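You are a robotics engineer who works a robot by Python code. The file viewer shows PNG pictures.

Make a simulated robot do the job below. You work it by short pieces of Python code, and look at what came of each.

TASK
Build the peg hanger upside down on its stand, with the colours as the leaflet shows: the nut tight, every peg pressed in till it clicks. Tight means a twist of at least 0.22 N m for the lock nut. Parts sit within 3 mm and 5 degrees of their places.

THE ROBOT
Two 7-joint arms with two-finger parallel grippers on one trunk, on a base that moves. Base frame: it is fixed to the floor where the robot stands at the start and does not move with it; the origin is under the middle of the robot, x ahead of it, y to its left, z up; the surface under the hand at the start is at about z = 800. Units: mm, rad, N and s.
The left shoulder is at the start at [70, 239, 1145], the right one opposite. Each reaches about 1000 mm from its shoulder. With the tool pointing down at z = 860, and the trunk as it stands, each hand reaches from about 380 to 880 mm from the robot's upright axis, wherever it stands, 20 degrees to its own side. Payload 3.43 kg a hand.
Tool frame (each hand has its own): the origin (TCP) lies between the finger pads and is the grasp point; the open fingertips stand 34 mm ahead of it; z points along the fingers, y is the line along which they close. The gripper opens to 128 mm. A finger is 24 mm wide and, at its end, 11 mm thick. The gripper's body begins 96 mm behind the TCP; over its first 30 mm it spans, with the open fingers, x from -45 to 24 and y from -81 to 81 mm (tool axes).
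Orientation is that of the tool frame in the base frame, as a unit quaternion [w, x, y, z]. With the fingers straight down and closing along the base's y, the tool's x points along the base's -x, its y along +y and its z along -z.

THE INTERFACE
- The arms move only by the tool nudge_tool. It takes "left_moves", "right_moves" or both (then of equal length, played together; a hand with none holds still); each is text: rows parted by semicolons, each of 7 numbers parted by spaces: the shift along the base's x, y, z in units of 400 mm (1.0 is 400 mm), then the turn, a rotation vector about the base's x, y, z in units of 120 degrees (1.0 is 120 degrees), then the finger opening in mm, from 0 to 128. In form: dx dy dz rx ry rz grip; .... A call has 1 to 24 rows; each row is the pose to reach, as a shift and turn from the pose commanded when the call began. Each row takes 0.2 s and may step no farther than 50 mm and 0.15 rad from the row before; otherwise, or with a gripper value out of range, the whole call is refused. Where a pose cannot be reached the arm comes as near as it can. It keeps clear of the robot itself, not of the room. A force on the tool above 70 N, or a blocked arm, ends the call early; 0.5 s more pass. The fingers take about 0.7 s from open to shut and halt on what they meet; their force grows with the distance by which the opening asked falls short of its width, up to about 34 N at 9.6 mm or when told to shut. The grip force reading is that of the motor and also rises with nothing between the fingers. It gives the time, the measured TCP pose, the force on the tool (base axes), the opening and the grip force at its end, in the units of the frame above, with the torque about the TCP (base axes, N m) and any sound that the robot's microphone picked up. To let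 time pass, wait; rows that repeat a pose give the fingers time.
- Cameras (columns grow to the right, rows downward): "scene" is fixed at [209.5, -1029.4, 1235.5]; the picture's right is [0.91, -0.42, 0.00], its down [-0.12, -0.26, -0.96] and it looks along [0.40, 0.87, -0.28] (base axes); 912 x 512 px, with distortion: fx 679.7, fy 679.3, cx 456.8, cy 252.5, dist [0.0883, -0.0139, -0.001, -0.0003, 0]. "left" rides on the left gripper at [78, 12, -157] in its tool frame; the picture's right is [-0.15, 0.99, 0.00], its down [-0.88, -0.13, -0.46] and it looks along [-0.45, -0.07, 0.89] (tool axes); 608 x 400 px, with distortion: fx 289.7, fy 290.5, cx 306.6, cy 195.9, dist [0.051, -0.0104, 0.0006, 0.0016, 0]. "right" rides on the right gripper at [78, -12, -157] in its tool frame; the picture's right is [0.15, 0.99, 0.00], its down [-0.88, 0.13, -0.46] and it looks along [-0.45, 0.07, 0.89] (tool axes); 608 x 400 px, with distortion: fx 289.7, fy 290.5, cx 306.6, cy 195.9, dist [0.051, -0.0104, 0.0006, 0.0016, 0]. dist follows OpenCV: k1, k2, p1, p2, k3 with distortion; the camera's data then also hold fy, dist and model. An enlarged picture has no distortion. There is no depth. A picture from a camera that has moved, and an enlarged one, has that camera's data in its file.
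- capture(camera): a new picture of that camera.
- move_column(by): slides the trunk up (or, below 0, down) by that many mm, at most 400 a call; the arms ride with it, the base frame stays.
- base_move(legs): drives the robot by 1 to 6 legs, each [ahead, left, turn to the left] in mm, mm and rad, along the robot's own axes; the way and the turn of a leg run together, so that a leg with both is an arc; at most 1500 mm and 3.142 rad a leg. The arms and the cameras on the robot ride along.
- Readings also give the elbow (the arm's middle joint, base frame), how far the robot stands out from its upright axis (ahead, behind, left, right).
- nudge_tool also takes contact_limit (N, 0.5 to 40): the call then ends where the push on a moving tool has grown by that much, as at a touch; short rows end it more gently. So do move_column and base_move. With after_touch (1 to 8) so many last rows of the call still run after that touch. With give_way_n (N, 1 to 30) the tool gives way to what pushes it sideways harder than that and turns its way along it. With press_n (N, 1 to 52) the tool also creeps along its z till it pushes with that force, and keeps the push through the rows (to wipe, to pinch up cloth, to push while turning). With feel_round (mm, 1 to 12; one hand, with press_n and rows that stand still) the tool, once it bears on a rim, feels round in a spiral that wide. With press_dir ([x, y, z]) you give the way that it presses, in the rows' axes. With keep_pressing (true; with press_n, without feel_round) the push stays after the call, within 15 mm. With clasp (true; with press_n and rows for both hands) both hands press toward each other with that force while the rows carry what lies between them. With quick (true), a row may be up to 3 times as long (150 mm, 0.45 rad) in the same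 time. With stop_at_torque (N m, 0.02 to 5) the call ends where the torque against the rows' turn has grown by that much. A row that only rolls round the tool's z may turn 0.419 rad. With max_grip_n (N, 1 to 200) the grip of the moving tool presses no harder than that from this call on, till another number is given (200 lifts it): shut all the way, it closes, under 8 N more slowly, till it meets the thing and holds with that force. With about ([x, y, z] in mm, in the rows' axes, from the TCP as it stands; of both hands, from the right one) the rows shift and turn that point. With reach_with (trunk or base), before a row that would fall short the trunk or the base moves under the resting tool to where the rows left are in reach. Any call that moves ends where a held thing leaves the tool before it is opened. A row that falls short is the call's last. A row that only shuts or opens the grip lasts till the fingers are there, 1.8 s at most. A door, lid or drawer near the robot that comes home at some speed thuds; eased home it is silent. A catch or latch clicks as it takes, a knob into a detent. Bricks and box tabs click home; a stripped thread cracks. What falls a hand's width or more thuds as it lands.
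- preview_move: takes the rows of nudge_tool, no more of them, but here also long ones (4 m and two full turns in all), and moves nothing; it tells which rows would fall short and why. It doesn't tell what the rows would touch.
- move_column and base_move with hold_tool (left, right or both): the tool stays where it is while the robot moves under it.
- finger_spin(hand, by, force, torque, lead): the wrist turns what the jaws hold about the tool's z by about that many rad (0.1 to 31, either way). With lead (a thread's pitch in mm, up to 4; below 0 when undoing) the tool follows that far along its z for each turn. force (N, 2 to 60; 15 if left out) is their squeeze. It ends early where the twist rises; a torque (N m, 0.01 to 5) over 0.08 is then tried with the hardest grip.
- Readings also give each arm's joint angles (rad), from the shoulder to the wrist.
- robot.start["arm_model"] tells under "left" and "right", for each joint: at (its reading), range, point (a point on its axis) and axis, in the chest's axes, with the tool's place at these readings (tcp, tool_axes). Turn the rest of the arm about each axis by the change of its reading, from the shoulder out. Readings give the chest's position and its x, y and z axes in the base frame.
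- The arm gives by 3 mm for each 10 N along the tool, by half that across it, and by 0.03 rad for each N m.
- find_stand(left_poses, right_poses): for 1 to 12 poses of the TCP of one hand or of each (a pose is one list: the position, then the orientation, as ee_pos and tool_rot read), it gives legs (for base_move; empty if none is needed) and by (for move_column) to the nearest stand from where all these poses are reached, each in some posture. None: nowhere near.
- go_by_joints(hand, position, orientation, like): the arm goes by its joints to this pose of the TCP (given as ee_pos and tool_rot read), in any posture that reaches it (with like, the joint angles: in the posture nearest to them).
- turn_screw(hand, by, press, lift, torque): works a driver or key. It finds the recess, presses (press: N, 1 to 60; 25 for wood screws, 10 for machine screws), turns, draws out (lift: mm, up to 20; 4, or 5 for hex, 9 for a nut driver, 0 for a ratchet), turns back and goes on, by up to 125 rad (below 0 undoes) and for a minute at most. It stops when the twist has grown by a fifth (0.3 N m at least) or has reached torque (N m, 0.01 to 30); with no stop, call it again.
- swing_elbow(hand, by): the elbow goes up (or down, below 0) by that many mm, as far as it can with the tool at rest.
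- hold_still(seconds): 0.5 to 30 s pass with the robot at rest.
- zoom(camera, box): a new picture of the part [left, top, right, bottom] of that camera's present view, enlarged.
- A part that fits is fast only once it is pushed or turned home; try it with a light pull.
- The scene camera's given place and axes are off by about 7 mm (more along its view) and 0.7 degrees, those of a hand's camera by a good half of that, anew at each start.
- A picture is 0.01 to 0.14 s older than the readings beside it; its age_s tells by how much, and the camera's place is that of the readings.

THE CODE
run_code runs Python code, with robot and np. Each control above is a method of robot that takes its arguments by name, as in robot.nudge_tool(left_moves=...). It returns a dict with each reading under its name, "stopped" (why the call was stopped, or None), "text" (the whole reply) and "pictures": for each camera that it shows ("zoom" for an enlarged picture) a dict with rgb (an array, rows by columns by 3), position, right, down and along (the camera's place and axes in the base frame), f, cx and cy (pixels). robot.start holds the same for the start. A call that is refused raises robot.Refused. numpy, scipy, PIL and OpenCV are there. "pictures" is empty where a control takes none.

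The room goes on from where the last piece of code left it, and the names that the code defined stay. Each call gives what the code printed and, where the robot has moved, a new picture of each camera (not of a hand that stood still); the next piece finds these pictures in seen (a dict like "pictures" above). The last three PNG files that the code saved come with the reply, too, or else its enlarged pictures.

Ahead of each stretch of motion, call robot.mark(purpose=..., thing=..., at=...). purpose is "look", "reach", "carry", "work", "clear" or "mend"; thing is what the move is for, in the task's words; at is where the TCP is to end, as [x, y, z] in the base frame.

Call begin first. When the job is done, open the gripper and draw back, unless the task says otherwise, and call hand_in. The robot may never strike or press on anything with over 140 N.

Request:
begin()

```text
The code runs in /workdir/runs/start0.
t: 0.0
left_ee_pos: [729.7, 97.0, 1132.0]
left_tool_rot: [0.0, 0.0, 1.0, 0.001]
left_force: [-0.6, 0.5, 0.2]
left_wrist_torque: [-0.02, -0.03, -0.01]
left_opening: 128.0
left_finger_force: 0.1
left_joint angles: [1.744, 0.199, -1.18, 0.986, 1.475, -2.014, 0.799]
left_elbow: [489.1, 294.8, 1227.7]
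right_ee_pos: [496.6, -381.1, 1153.9]
right_tool_rot: [-0.001, -0.001, 1.0, 0.0]
right_force: [-0.8, 0.8, 0.1]
right_wrist_torque: [0.01, 0.0, 0.01]
right_opening: 128.1
right_finger_force: 0.1
right_joint angles: [1.95, 1.066, -1.363, 1.885, -1.204, 2.011, -2.222]
right_elbow: [286.1, -600.3, 1239.6]
trunk travel left (down, up): [-625.0, 315.0]
robot x, y, heading: [0.9, -3.6, -0.001]
stands out: [787.0, 299.0, 379.0, 679.0]
chest position: [5.6, -1.2, 1144.6]
chest axes: [[1.0, 0.0, -0.0044], [0.0, 1.0, 0.0014], [0.0044, -0.0014, 1.0]]
at 0 s; pictures: scene, right, left
```

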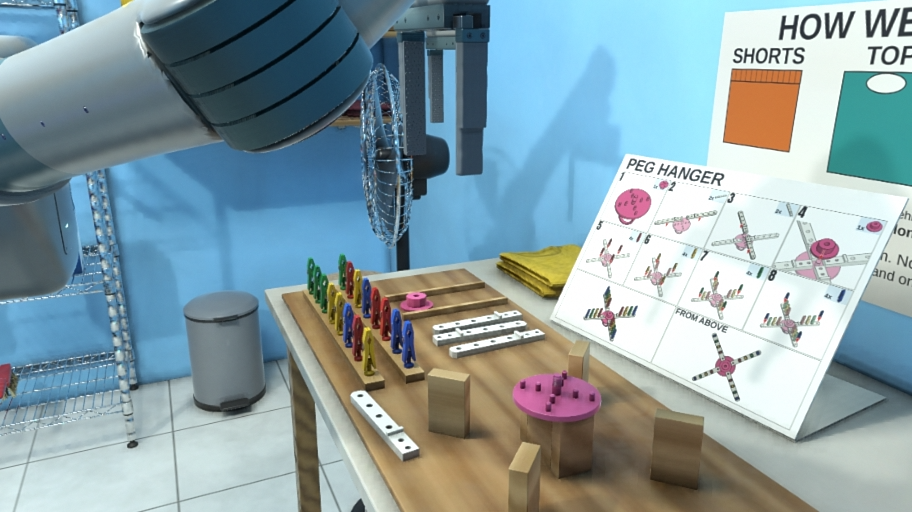

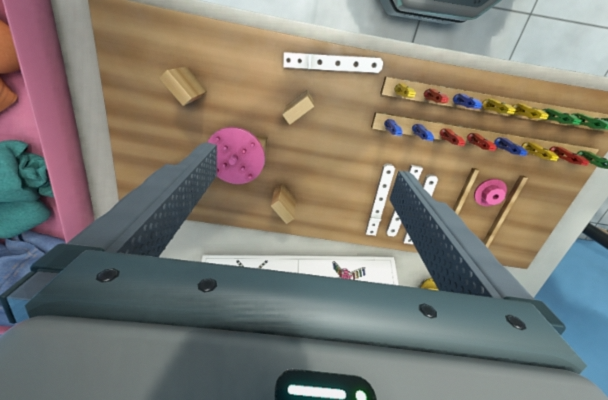

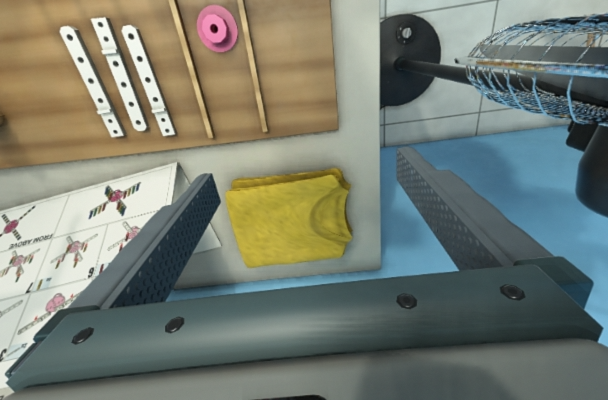

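```python
from PIL import Image
import cv2, json
print(robot.start.keys())
for k,v in robot.start['pictures'].items():
    print(k,{kk:(vv if kk!='rgb' else vv.shape) for kk,vv in v.items()})
def save(p,name,scale=1):
    im=Image.fromarray(p['rgb'] if isinstance(p,dict) else p)
    if scale!=1: im=im.resize((int(im.width*scale),int(im.height*scale)),Image.LANCZOS)
    im.save(name)
z=robot.zoom(camera='scene',box=[545,145,912,445]); save(z['pictures']['zoom'],'leaf.png')
print(z['text'])
print({kk:(vv if kk!='rgb' else vv.shape) for kk,vv in z['pictures']['zoom'].items()})
```

```text
dict_keys(['stopped', 'text', 't', 'left_ee_pos', 'left_tool_rot', 'left_force', 'left_wrist_torque', 'left_opening', 'left_finger_force', 'left_joint angles', 'left_elbow', 'right_ee_pos', 'right_tool_rot', 'right_force', 'right_wrist_torque', 'right_opening', 'right_finger_force', 'right_joint angles', 'right_elbow', 'trunk travel left (down, up)', 'robot x, y, heading', 'stands out', 'chest position', 'chest axes', 'pictures', 'arm_model'])
scene {'position': array([  209.5, -1029.4,  1235.5]), 'right': array([ 0.9089, -0.4171,  0.    ]), 'down': array([-0.1181, -0.2574, -0.9591]), 'along': array([ 0.4   ,  0.8717, -0.2832]), 'f': 679.7, 'cx': 456.8, 'cy': 252.5, 'fy': 679.3, 'dist': array([ 0.0883, -0.0139, -0.001 , -0.0003,  0.    ]), 'model': 'radial', 'age_s': 0.048, 'rgb': (512, 912, 3)}
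right {'position': array([ 419.7, -392.4, 1310.3]), 'right': array([-0.1463,  0.9892, -0.0013]), 'down': array([0.8813, 0.1309, 0.4539]), 'along': array([ 0.4493,  0.0652, -0.891 ]), 'f': 289.7, 'cx': 306.6, 'cy': 195.9, 'fy': 290.5, 'dist': array([ 0.051 , -0.0104,  0.0006,  0.0016,  0.    ]), 'model': 'radial', 'age_s': 0.03, 'rgb': (400, 608, 3)}
left {'position': array([ 651.7,  107.2, 1290.4]), 'right': array([0.1474, 0.989 , 0.0014]), 'down': array([ 0.8806, -0.1319,  0.4551]), 'along': array([ 0.4503, -0.0658, -0.8904]), 'f': 289.7, 'cx': 306.6, 'cy': 195.9, 'fy': 290.5, 'dist': array([ 0.051 , -0.0104,  0.0006,  0.0016,  0.    ]), 'model': 'radial', 'age_s': 0.037, 'rgb': (400, 608, 3)}
1.72 times; it has an f, cx and cy of its own
{'position': array([  209.5, -1029.4,  1235.5]), 'right': array([ 0.9089, -0.4171,  0.    ]), 'down': array([-0.1181, -0.2574, -0.9591]), 'along': array([ 0.4   ,  0.8717, -0.2832]), 'f': 1170.7, 'cx': 125.3, 'cy': 184.4, 'age_s': 0.048, 'rgb': (514, 912, 3)}
at 0 s; pictures: leaf.png
```

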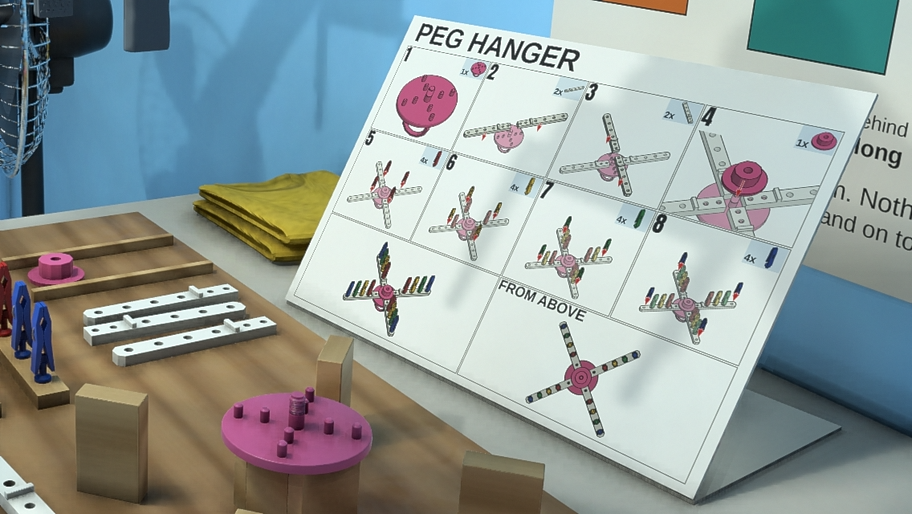

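```python
def zm(cam,box,name,scale=1):
    z=robot.zoom(camera=cam,box=box)['pictures']['zoom']; save(z,name,scale); return z
zm('scene',[595,160,745,250],'a.png')
zm('scene',[700,180,890,290],'b.png')
zm('scene',[570,220,720,310],'c.png')
```

```text
at 0 s; pictures: a.png, b.png, c.png
```

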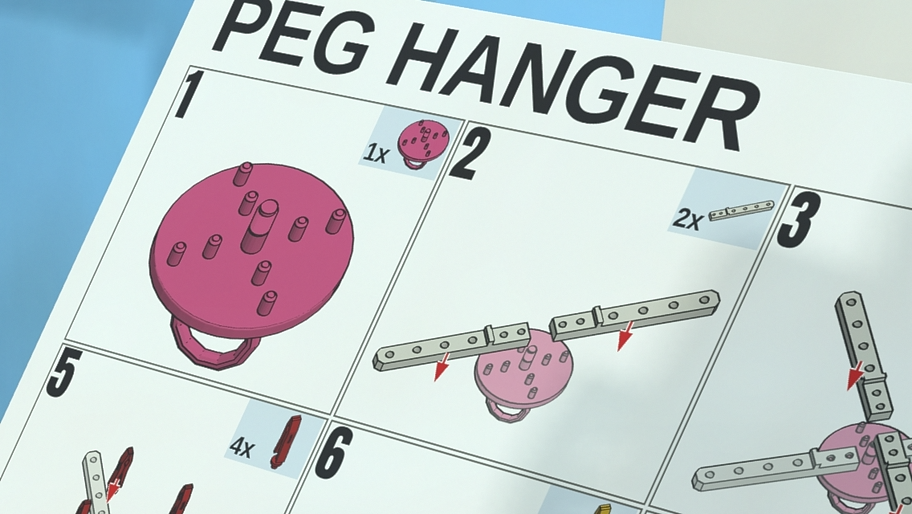

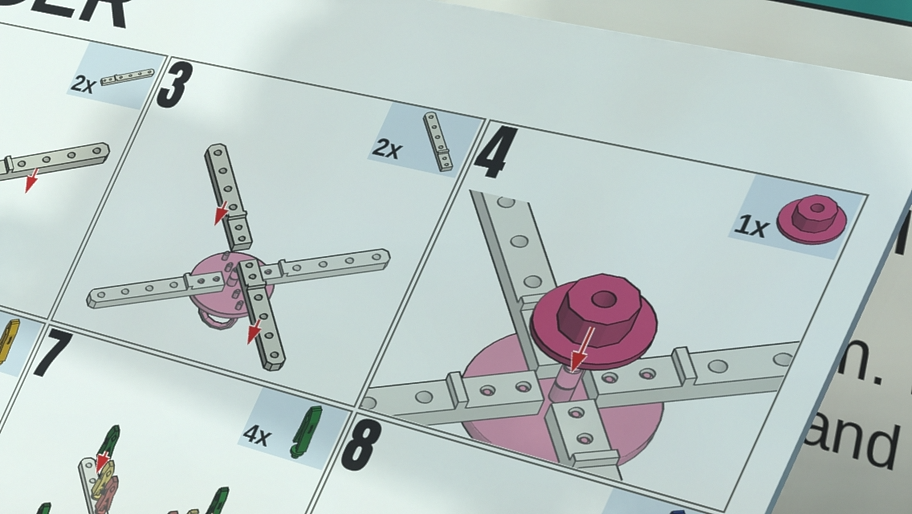

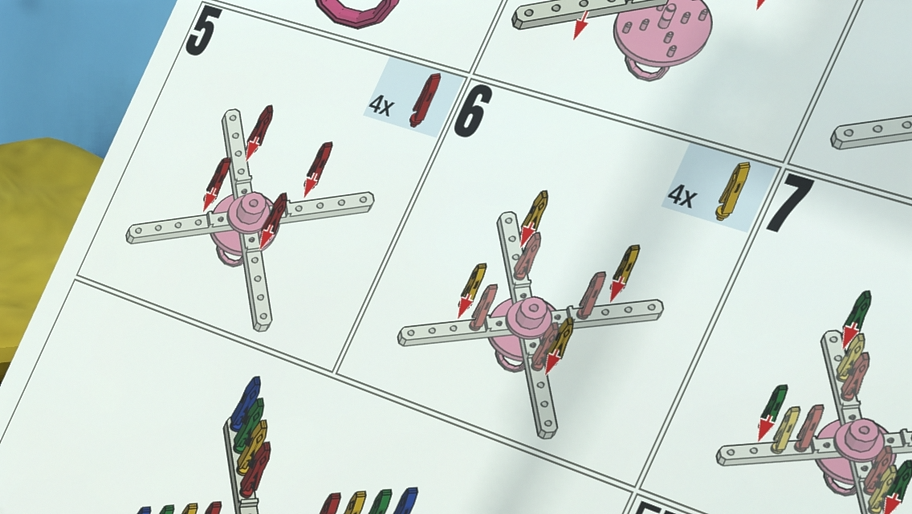

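```python
zm('scene',[680,260,840,355],'a.png')
zm('scene',[555,275,675,350],'b.png')
zm('scene',[665,325,795,410],'c.png')
```

```text
at 0 s; pictures: a.png, b.png, c.png
```

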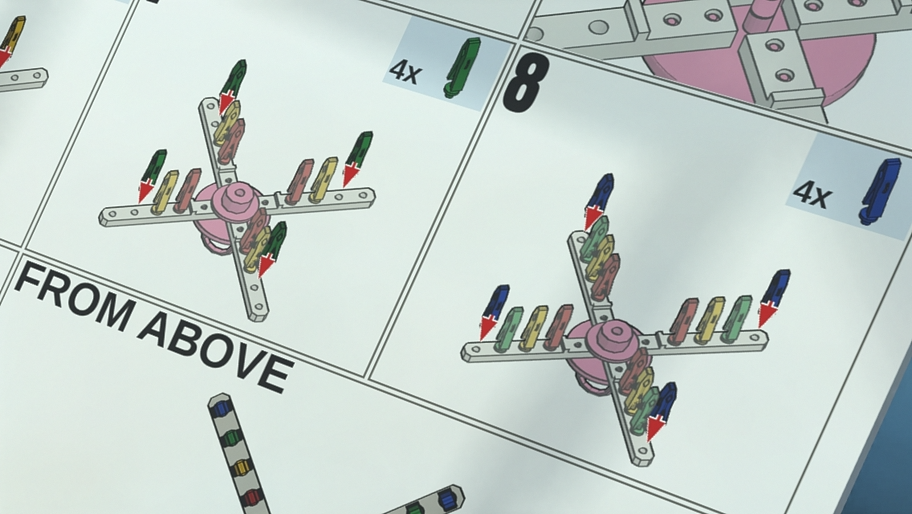

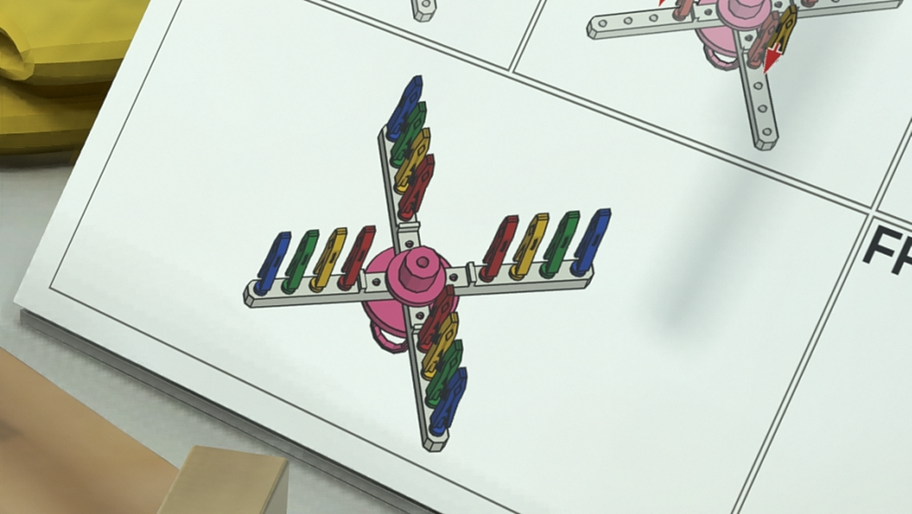

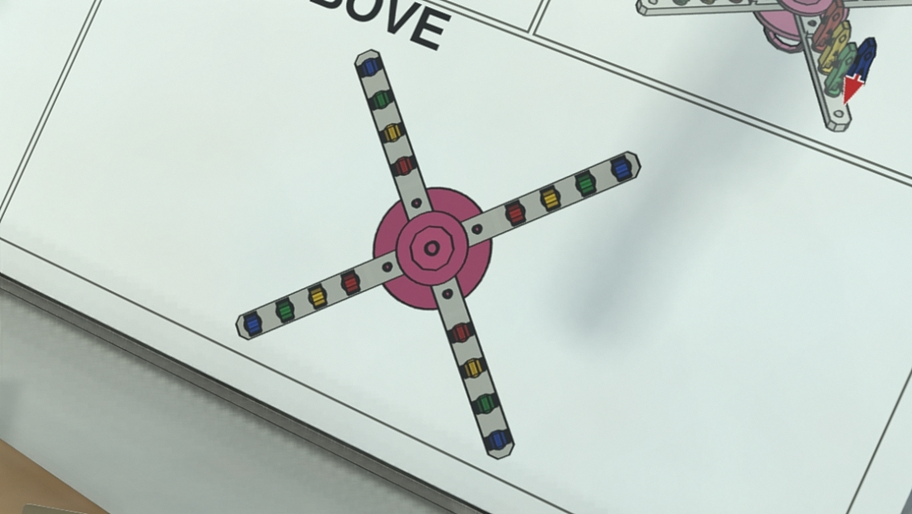

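```python
zm('scene',[290,245,440,395],'a.png')
zm('scene',[490,330,640,490],'b.png')
zm('scene',[395,275,555,365],'c.png')
```

```text
at 0 s; pictures: a.png, b.png, c.png
```

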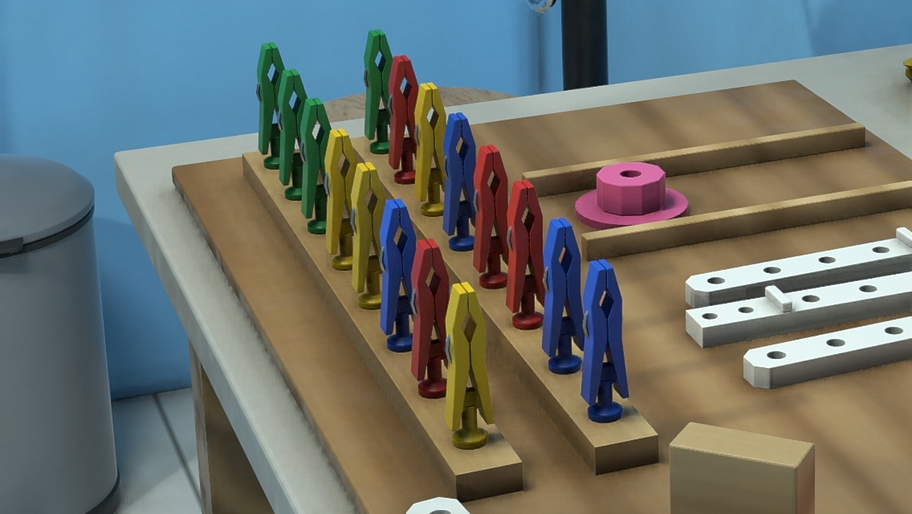

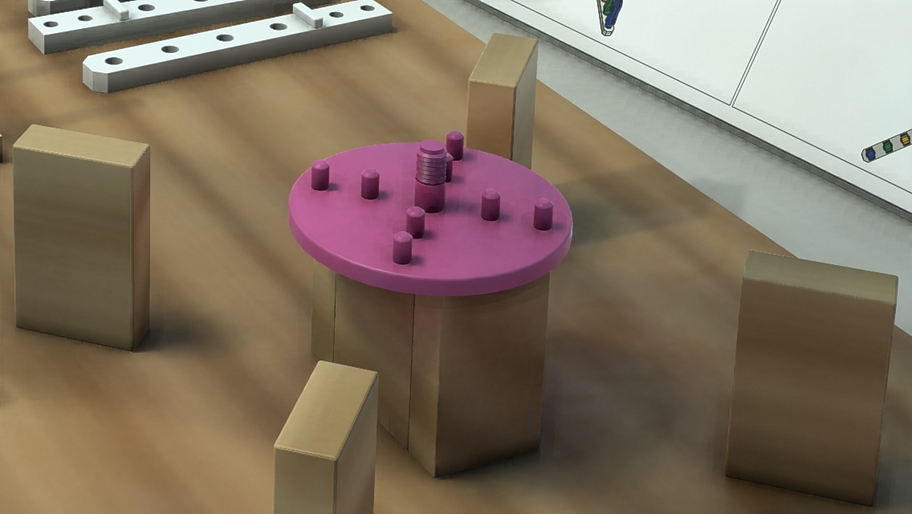

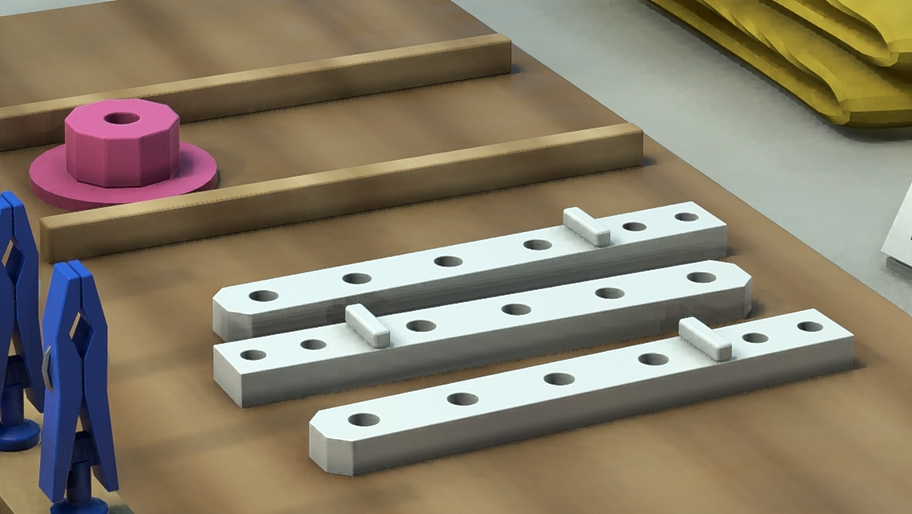

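```python
zm('right',[150,40,350,240],'a.png')
zm('right',[360,60,608,260],'b.png')
zm('left',[40,0,280,160],'c.png')
```

```text
at 0 s; pictures: a.png, b.png, c.png
```

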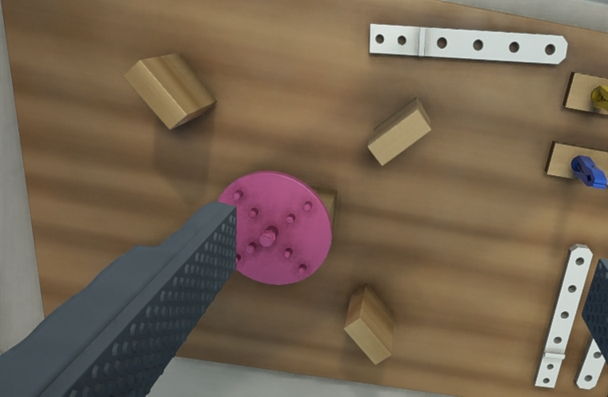

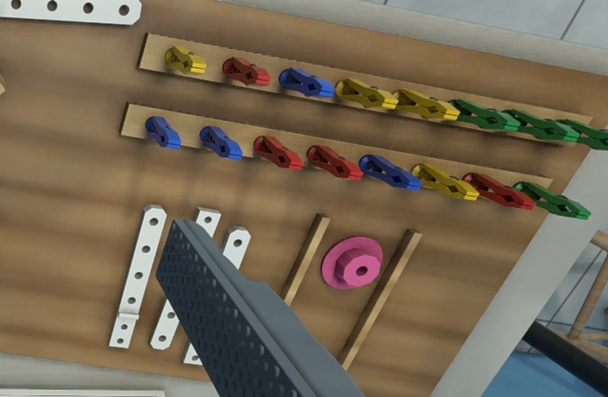

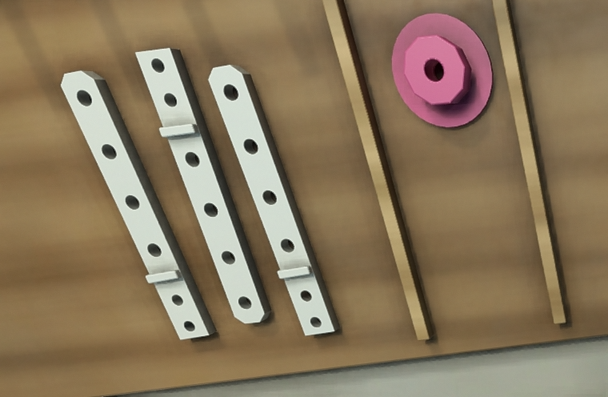

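```python
from scipy.spatial.transform import Rotation as Rot
from scipy.optimize import least_squares
np.set_printoptions(precision=2,suppress=True,linewidth=150)
def camR(p): return np.array([p['right'],p['down'],p['along']]).T
def ray(p,u,v):
    fy=p.get('fy',p['f'])
    if 'dist' in p and p['dist'] is not None:
        K=np.array([[p['f'],0,p['cx']],[0,fy,p['cy']],[0,0,1]])
        x,y=cv2.undistortPoints(np.array([[[u,v]]],float),K,np.array(p['dist'],float))[0,0]
    else:
        x,y=(u-p['cx'])/p['f'],(v-p['cy'])/fy
    d=camR(p)@np.array([x,y,1.]); return np.array(p['position'],float),d/np.linalg.norm(d)
def onz(p,u,v,z):
    o,d=ray(p,u,v); return o+d*(z-o[2])/d[2]
def proj(p,P):
    P=np.atleast_2d(P).astype(float); c=(P-p['position'])@camR(p)
    x,y=c[:,0]/c[:,2],c[:,1]/c[:,2]
    if 'dist' in p and p['dist'] is not None:
        k1,k2,p1,p2,k3=p['dist']; r2=x*x+y*y; g=1+k1*r2+k2*r2*r2+k3*r2**3
        x,y=x*g+2*p1*x*y+p2*(r2+2*x*x), y*g+p1*(r2+2*y*y)+2*p2*x*y
    return np.stack([x*p['f']+p['cx'],y*p.get('fy',p['f'])+p['cy']],1)
def tri(*obs):
    A=np.zeros((3,3));b=np.zeros(3);rs=[]
    for p,u,v in obs:
        o,d=ray(p,u,v);M=np.eye(3)-np.outer(d,d);A+=M;b+=M@o;rs.append((o,M))
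    X=np.linalg.solve(A,b); return X,[float(np.linalg.norm(M@(X-o))) for o,M in rs]
S0=robot.start['pictures']
zs_hub=zm('scene',[490,340,642,425],'a.png')
zr_hub=zm('right',[190,120,292,187],'b.png',1.5)
zr_arm0=zm('right',[278,30,390,104],'c.png',1.5)
for z in (zs_hub,zr_hub,zr_arm0): print(z['f'],z['cx'],z['cy'],z['rgb'].shape)
```

```text
4109.7 -199.9 -525.4 (514, 912, 3)
1724.1 692.1 449.2 (397, 608, 3)
1586.6 155.9 893.6 (397, 608, 3)
at 0 s; pictures: a.png, b.png, c.png
```

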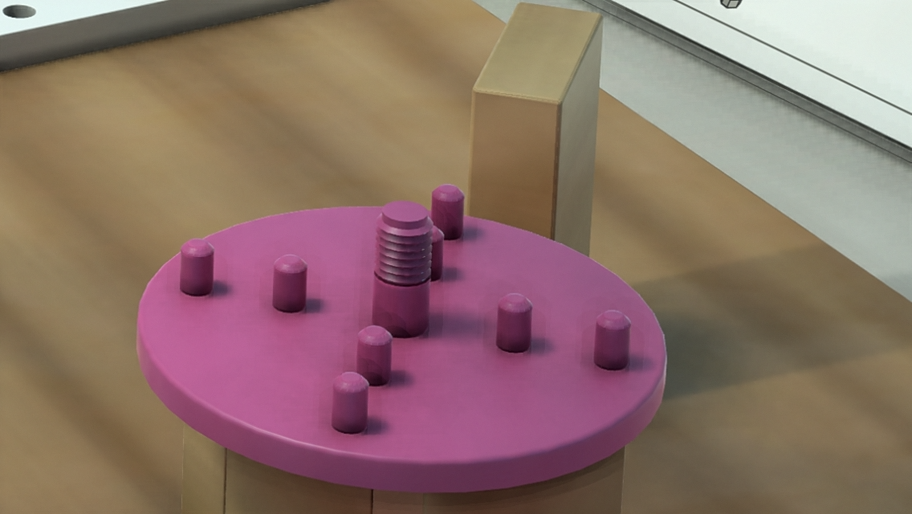

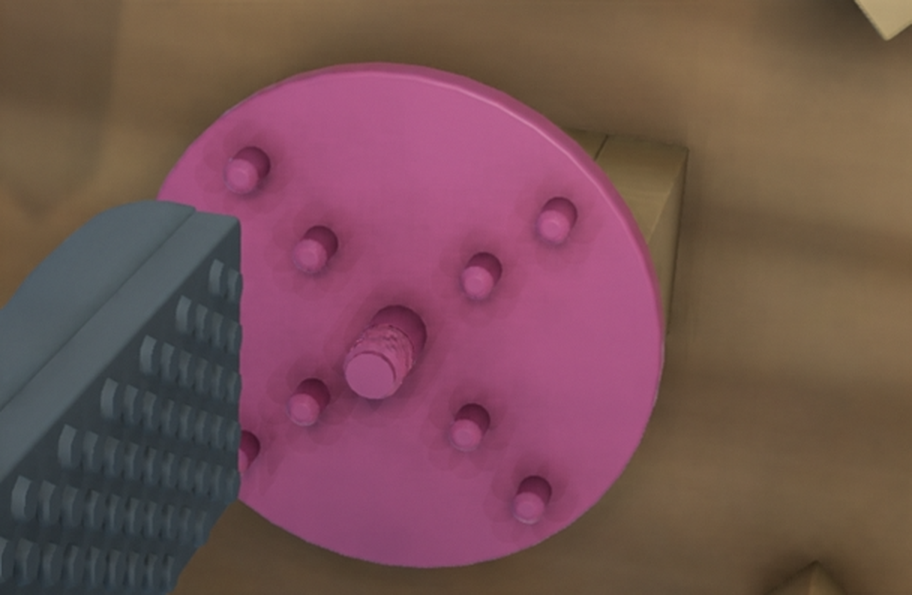

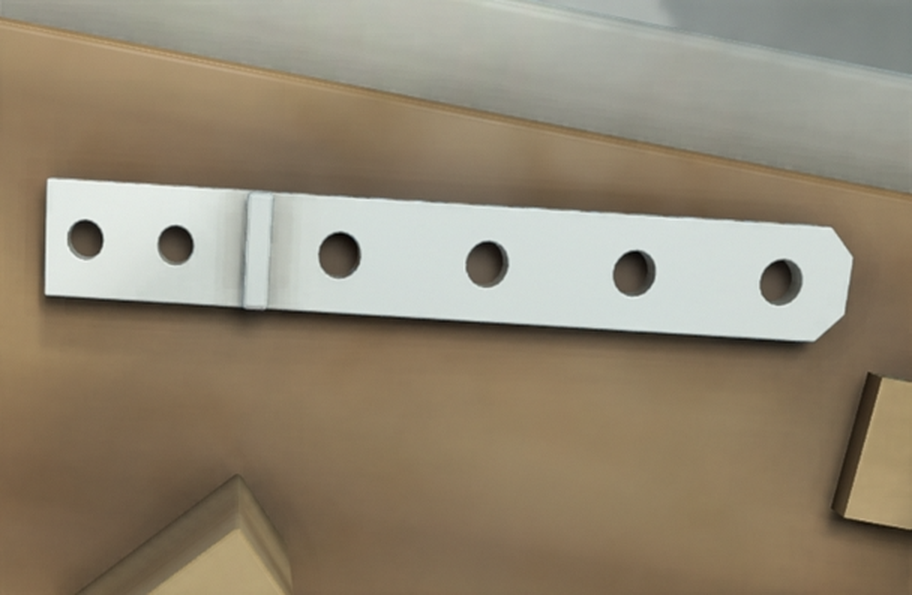

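```python
zs_arm0=zm('scene',[315,380,465,465],'a.png')
zs_arms=zm('scene',[400,285,552,370],'b.png')
zl_arms=zm('left',[40,10,220,145],'c.png',1.5)
```

```text
at 0 s; pictures: a.png, b.png, c.png
```

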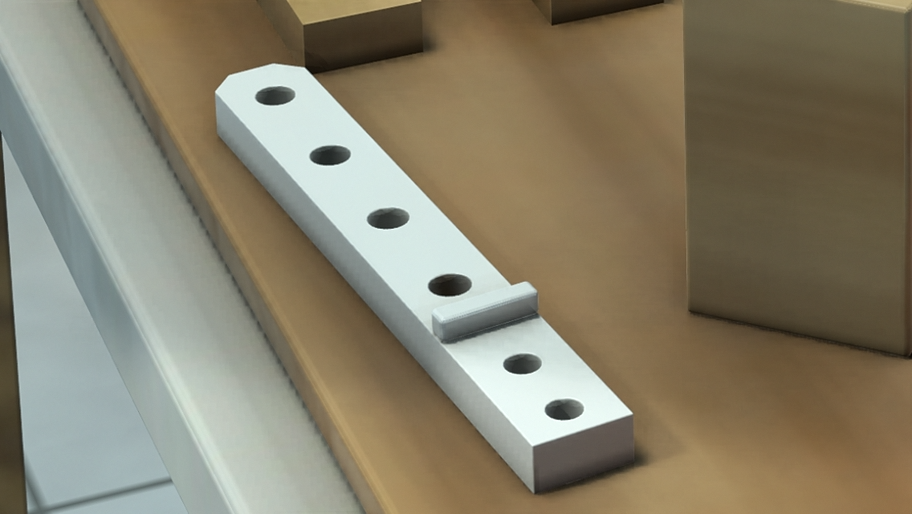

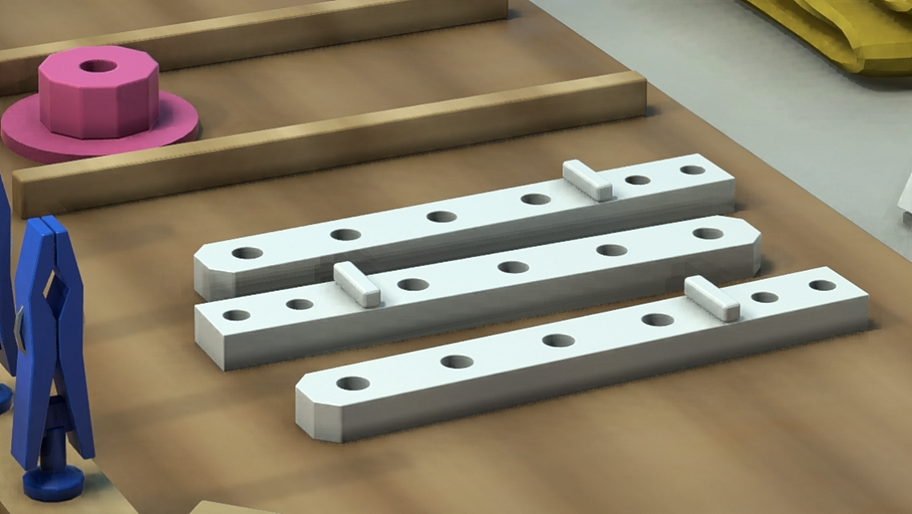

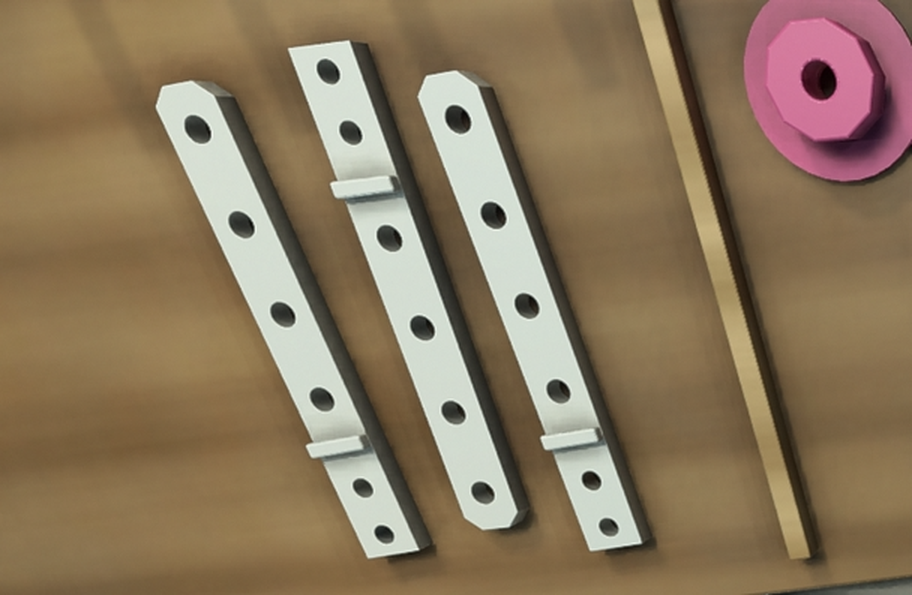

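```python
zr_arms=zm('right',[345,155,485,250],'a.png',1.5)
zr_nut=zm('right',[440,160,542,227],'b.png',1.5)
zl_nut=zm('left',[165,0,267,67],'c.png',1.5)
```

```text
at 0 s; pictures: a.png, b.png, c.png
```

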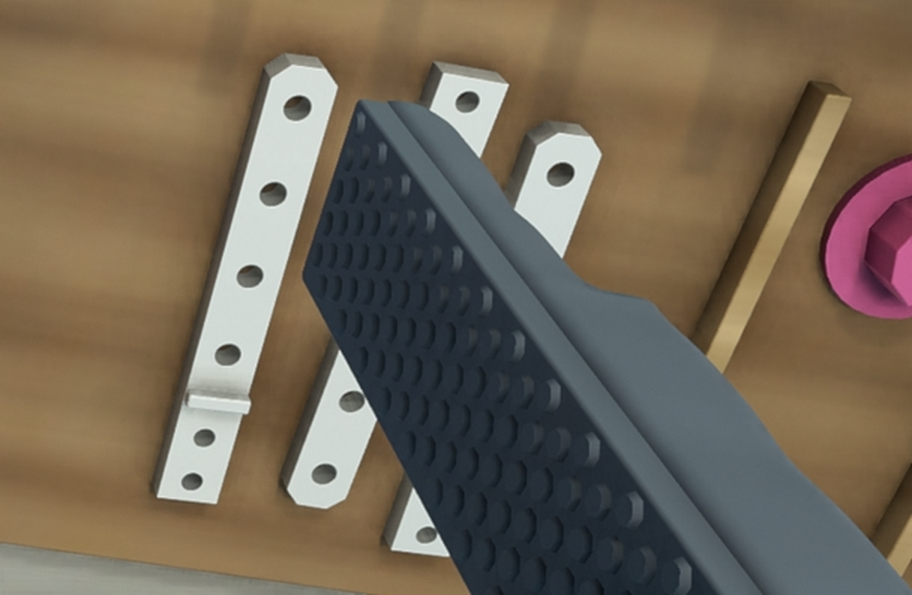

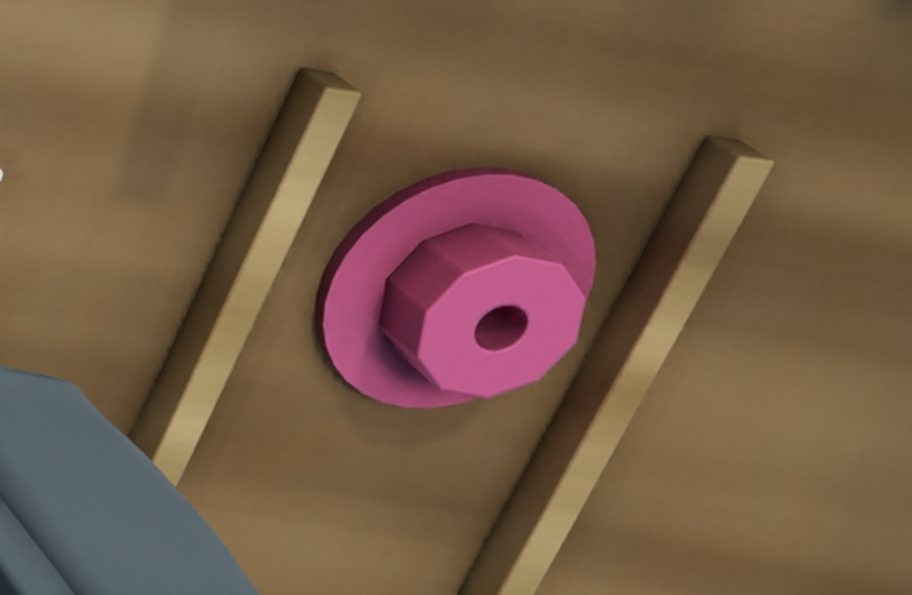

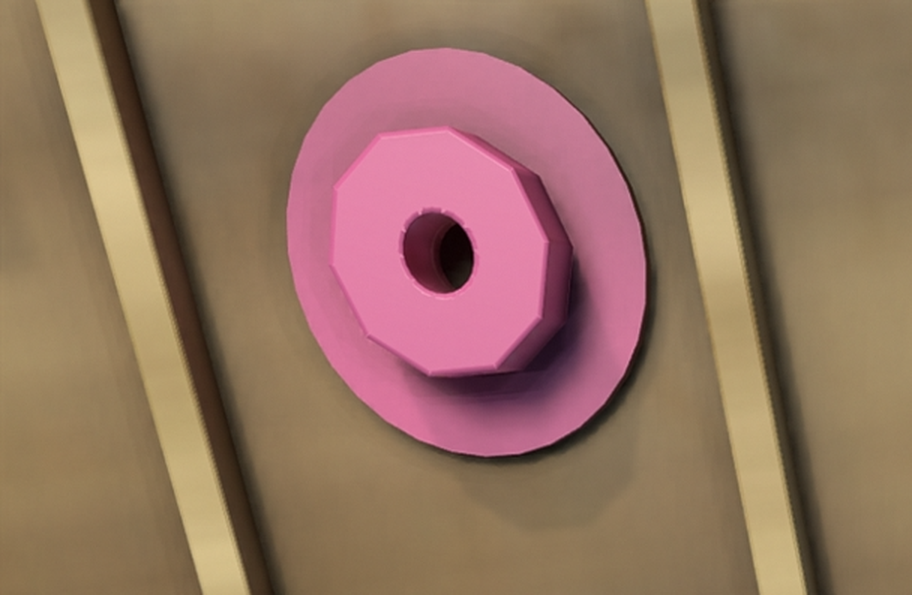

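```python
def s15(u,v): return ((u+.5)/1.5-.5,(v+.5)/1.5-.5)
OBS=[]  # (name, cam, pic, u, v)
def add(name,cam,pic,uv,sc=1):
    u,v=uv
    OBS.append((name,cam,pic,(u+.5)/sc-.5,(v+.5)/sc-.5))
# arms: holes index 0 = hub end
for i,uv in enumerate([(564,409),(522,363.5),(449.5,285),(388,218),(330,155),(275.5,95.5)]): add(f'A0h{i}','scene',zs_arm0,uv)
for i,uv in enumerate([(85.5,239),(175.5,244.5),(339,254.5),(487,263.5),(634,273),(781,282)]): add(f'A0h{i}','right',zr_arm0,uv,1.5)
for i,uv in enumerate([(822,285.5),(764.5,297.5),(657.5,320),(558,340.5),(457,361.5),(352.5,383.5)]): add(f'A1h{i}','scene',zs_arms,uv)
for i,uv in enumerate([(236,315),(299.5,304),(413,284.5),(513,267),(611.5,250),(708,233.5)]): add(f'A2h{i}','scene',zs_arms,uv)
for i,uv in enumerate([(692.5,170),(637.5,180),(535.5,199),(441.5,216.5),(345.5,234.5),(247,253)]): add(f'A3h{i}','scene',zs_arms,uv)
for i,uv in enumerate([(384,534),(363,488),(322,399),(283,314),(242,224),(197.5,129)]): add(f'A1h{i}','left',zl_arms,uv,1.5)
for i,uv in enumerate([(328.5,71.5),(350.5,132),(389.5,238),(422.5,327.5),(453.5,412),(483,492.5)]): add(f'A2h{i}','left',zl_arms,uv,1.5)
for i,uv in enumerate([(608.5,527),(591.5,480.5),(558.5,391),(526.5,305.5),(493.5,214.5),(458,119)]): add(f'A3h{i}','left',zl_arms,uv,1.5)
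for i,uv in enumerate([(191.5,481.5),(204,437.5),(227.5,354.5),(250,276),(273,193.5),(297,107.5)]): add(f'A1h{i}','right',zr_arms,uv,1.5)
add('A2h0','right',zr_arms,(467.5,101.5),1.5);add('A2h4','right',zr_arms,(351.5,401),1.5);add('A2h5','right',zr_arms,(324,473.5),1.5);add('A3h5','right',zr_arms,(560.5,174),1.5)
add('nut','scene',zs_arms,(97.5,66));add('nut','right',zr_nut,(501,327.5),1.5);add('nut','left',zl_nut,(438,252),1.5)
add('stud','scene',zs_hub,(404.5,210));add('stud','right',zr_hub,(370,375),1.5)
# pin tops
for n,a,b in [('pNW1',(198,244),(554,226)),('pNW0',(290,259),(478,280)),('pSW1',(350,377),(243,177)),('pSW0',(375,330),(311,255)),('pSE0',(515,298),(305,407)),('pNE1',(448,188),(530,506))]:
    add(n,'scene',zs_hub,a);add(n,'right',zr_hub,b,1.5)
names=sorted(set(o[0] for o in OBS))
for n in names:
    X,e=tri(*[(o[2],o[3],o[4]) for o in OBS if o[0]==n]); print(n,X,np.round(e,1))
print(proj(S0['scene'],[robot.start['right_ee_pos'],robot.start['left_ee_pos']]))
zs_fr=zm('scene',[370,20,520,190],'a.png')
zr_f=zm('right',[150,110,460,314],'b.png',1.5)
zl_f=zm('left',[150,110,460,314],'c.png',1.5)
```

```text
A0h0 [ 437.58 -416.27  822.56] [4.7 4.7]
A0h1 [ 435.9  -399.54  822.77] [4.8 4.8]
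A0h2 [ 432.86 -369.1   823.12] [5.1 5.1]
A0h3 [ 430.13 -341.5   823.43] [5.3 5.3]
A0h4 [ 427.45 -313.99  823.7 ] [5.6 5.6]
A0h5 [ 424.76 -286.44  823.91] [5.7 5.7]
A1h0 [ 724.64 -212.53  825.03] [5.7 3.9 4.4]
A1h1 [ 707.89 -212.74  824.84] [5.9 3.9 4.3]
A1h2 [ 677.14 -213.26  824.59] [6.1 3.8 4.2]
A1h3 [ 649.36 -213.63  824.4 ] [6.3 3.8 4.2]
A1h4 [ 621.61 -214.08  824.1 ] [6.4 3.7 4.2]
A1h5 [ 593.78 -214.66  823.9 ] [6.8 3.7 4.2]
A2h0 [ 584.68 -166.45  823.84] [7.4 3.9 4.6]
A2h1 [ 600.87 -163.56  825.2 ] [5.1 5.1]
A2h2 [ 631.86 -164.45  825.59] [4.9 4.9]
A2h3 [ 659.7  -165.23  826.  ] [4.7 4.7]
A2h4 [ 687.74 -170.29  824.78] [6.5 4.  4.7]
A2h5 [ 715.5  -171.23  824.98] [6.3 4.1 4.7]
A3h0 [ 733.37 -127.26  827.34] [4.4 4.4]
A3h1 [ 716.58 -127.27  827.15] [4.6 4.6]
A3h2 [ 685.76 -127.5   826.7 ] [4.8 4.8]
A3h3 [ 657.9  -127.86  826.35] [5. 5.]
A3h4 [ 630.   -128.03  825.83] [5.1 5.1]
A3h5 [ 602.81 -131.99  823.97] [7.7 4.1 4.9]
nut [609.33 -13.45 834.04] [9.2 5.9 4.7]
pNE1 [ 607.07 -453.65  895.89] [2. 2.]
pNW0 [ 567.18 -464.58  895.18] [2.5 2.5]
pNW1 [ 555.71 -452.51  895.03] [2.8 2.8]
pSE0 [ 594.96 -493.01  894.86] [1.9 1.9]
pSW0 [ 567.22 -492.4   894.67] [2.3 2.3]
pSW1 [ 555.42 -503.75  894.11] [2.6 2.6]
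stud [ 581.27 -478.96  908.5 ] [2.5 2.5]
[[447.62 133.75]
 [458.46 111.43]]
at 0 s; pictures: a.png, b.png, c.png
```

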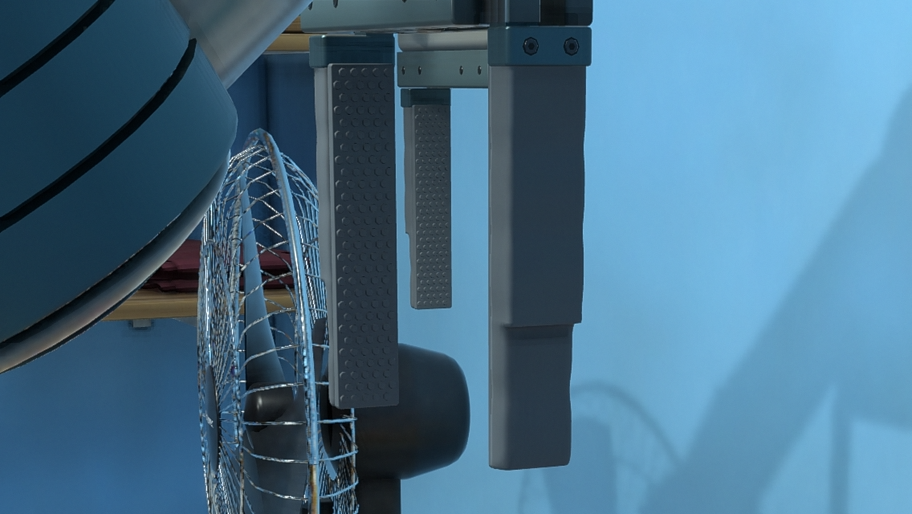

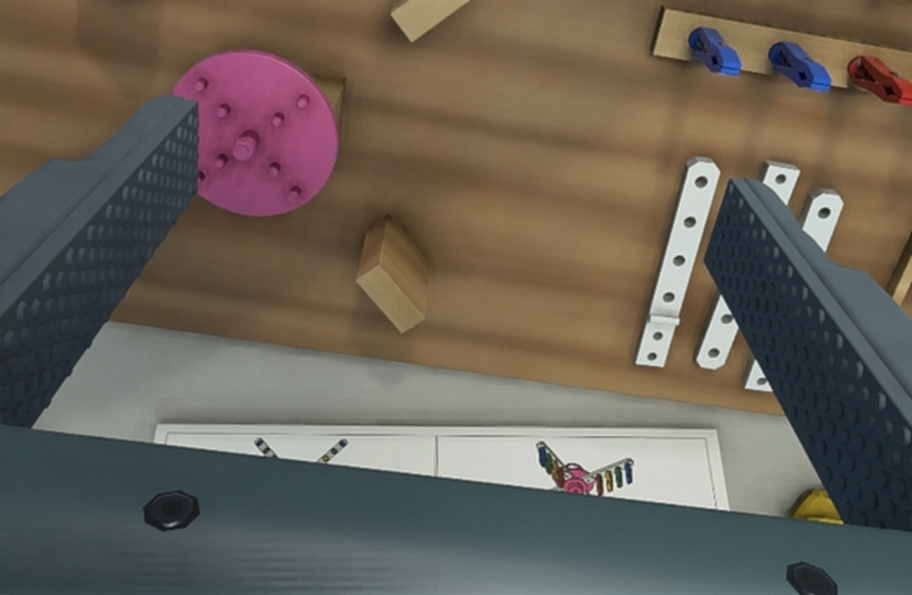

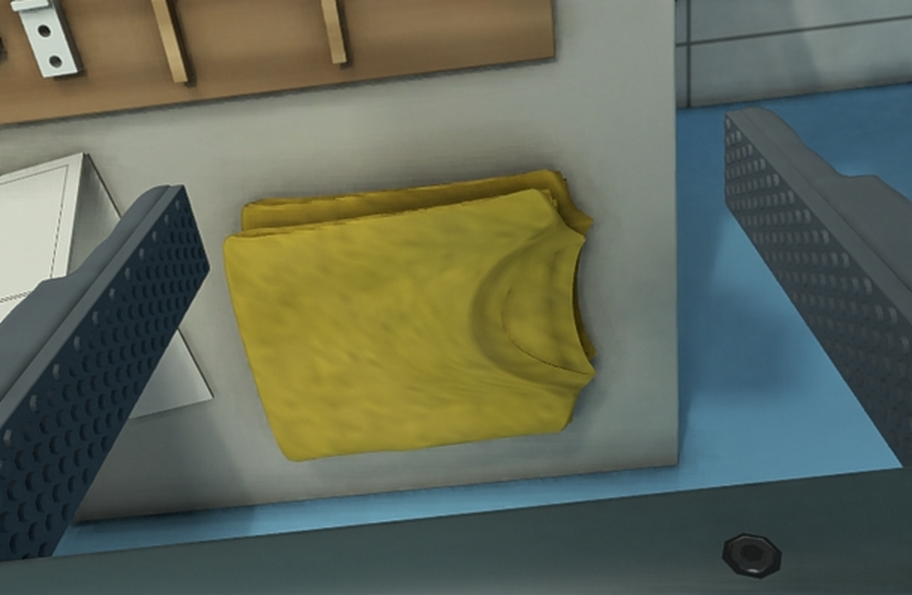

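```python
zs_f2=zm('scene',[370,105,520,190],'a.png')
zr_fa=zm('right',[165,125,267,192],'b.png',1.5)
zr_fb=zm('right',[350,155,452,222],'c.png',1.5)
def Rq(q): return Rot.from_quat([q[1],q[2],q[3],q[0]])
def toolpose(r,h): return np.array(r[h+'_ee_pos'],float),Rq(r[h+'_tool_rot']).as_matrix()
for h in ('right','left'):
    p,R=toolpose(robot.start,h)
    print(h,repr(robot.start[h+'_ee_pos']),repr(robot.start[h+'_tool_rot']))
    c=S0[h]; print(R.T@(c['position']-p), (R.T@camR(c)).T.round(4).tolist())
    for sy in (-1,1):
        for sx in (-1,1):
            P=p+R@np.array([12*sx,64*sy,34]); print(sx,sy,proj(zs_f2,P), (proj(zr_fa,P)*1.5,proj(zr_fb,P)*1.5) if h=='right' else '')
```

```text
right [496.6, -381.1, 1153.9] [-0.001, -0.001, 1.0, 0.0]
[  77.24  -11.15 -156.25] [[0.1443, 0.9895, 0.0016], [-0.8807, 0.1291, -0.4557], [-0.4512, 0.0643, 0.8901]]
-1 -1 [[703.32 425.61]] (array([[444.77, 442.24]]), array([[-1190.89,   175.92]]))
1 -1 [[567.81 436.44]] (array([[445.52, 151.74]]), array([[-1190.14,  -114.23]]))
-1 1 [[391.35 317.06]] (array([[2005.4 ,  649.04]]), array([[367.85, 382.46]]))
1 1 [[271.67 324.93]] (array([[2089.13,  381.28]]), array([[451.47, 115.03]]))
left [729.7, 97.0, 1132.0] [0.0, 0.0, 1.0, 0.001]
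[  78.     10.52 -158.38] [[-0.1474, 0.989, 0.0006], [-0.8806, -0.131, -0.4554], [-0.4503, -0.0676, 0.8903]]
-1 -1 [[669.6  176.14]] 
1 -1 [[593.61 180.28]] 
-1 1 [[486.19 131.75]] 
1 1 [[415.44 135.19]]
at 0 s; pictures: a.png, b.png, c.png
```

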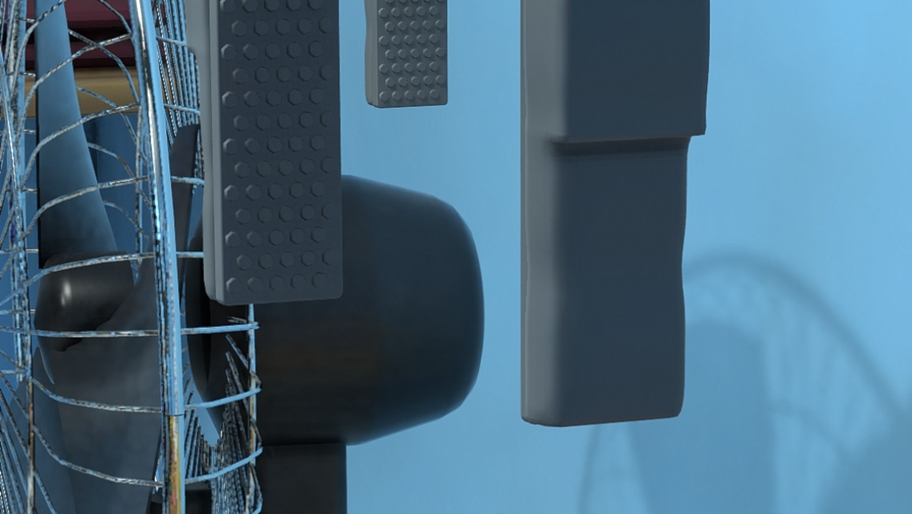

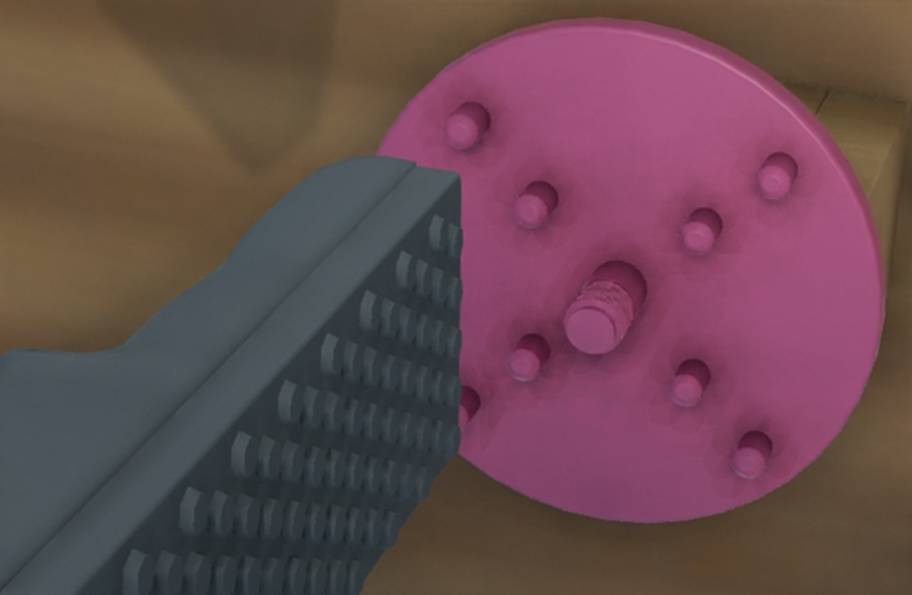

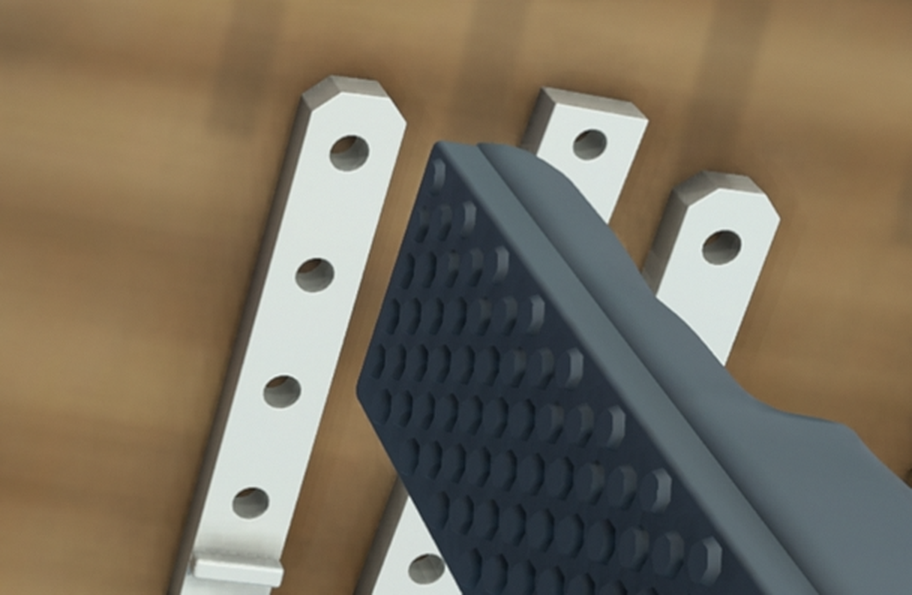

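```python
zl_fa=zm('left',[160,155,262,222],'a.png',1.5)
zl_fb=zm('left',[355,130,457,197],'b.png',1.5)
zs_p1=zm('scene',[290,248,440,333],'c.png')
```

```text
at 0 s; pictures: a.png, b.png, c.png
```

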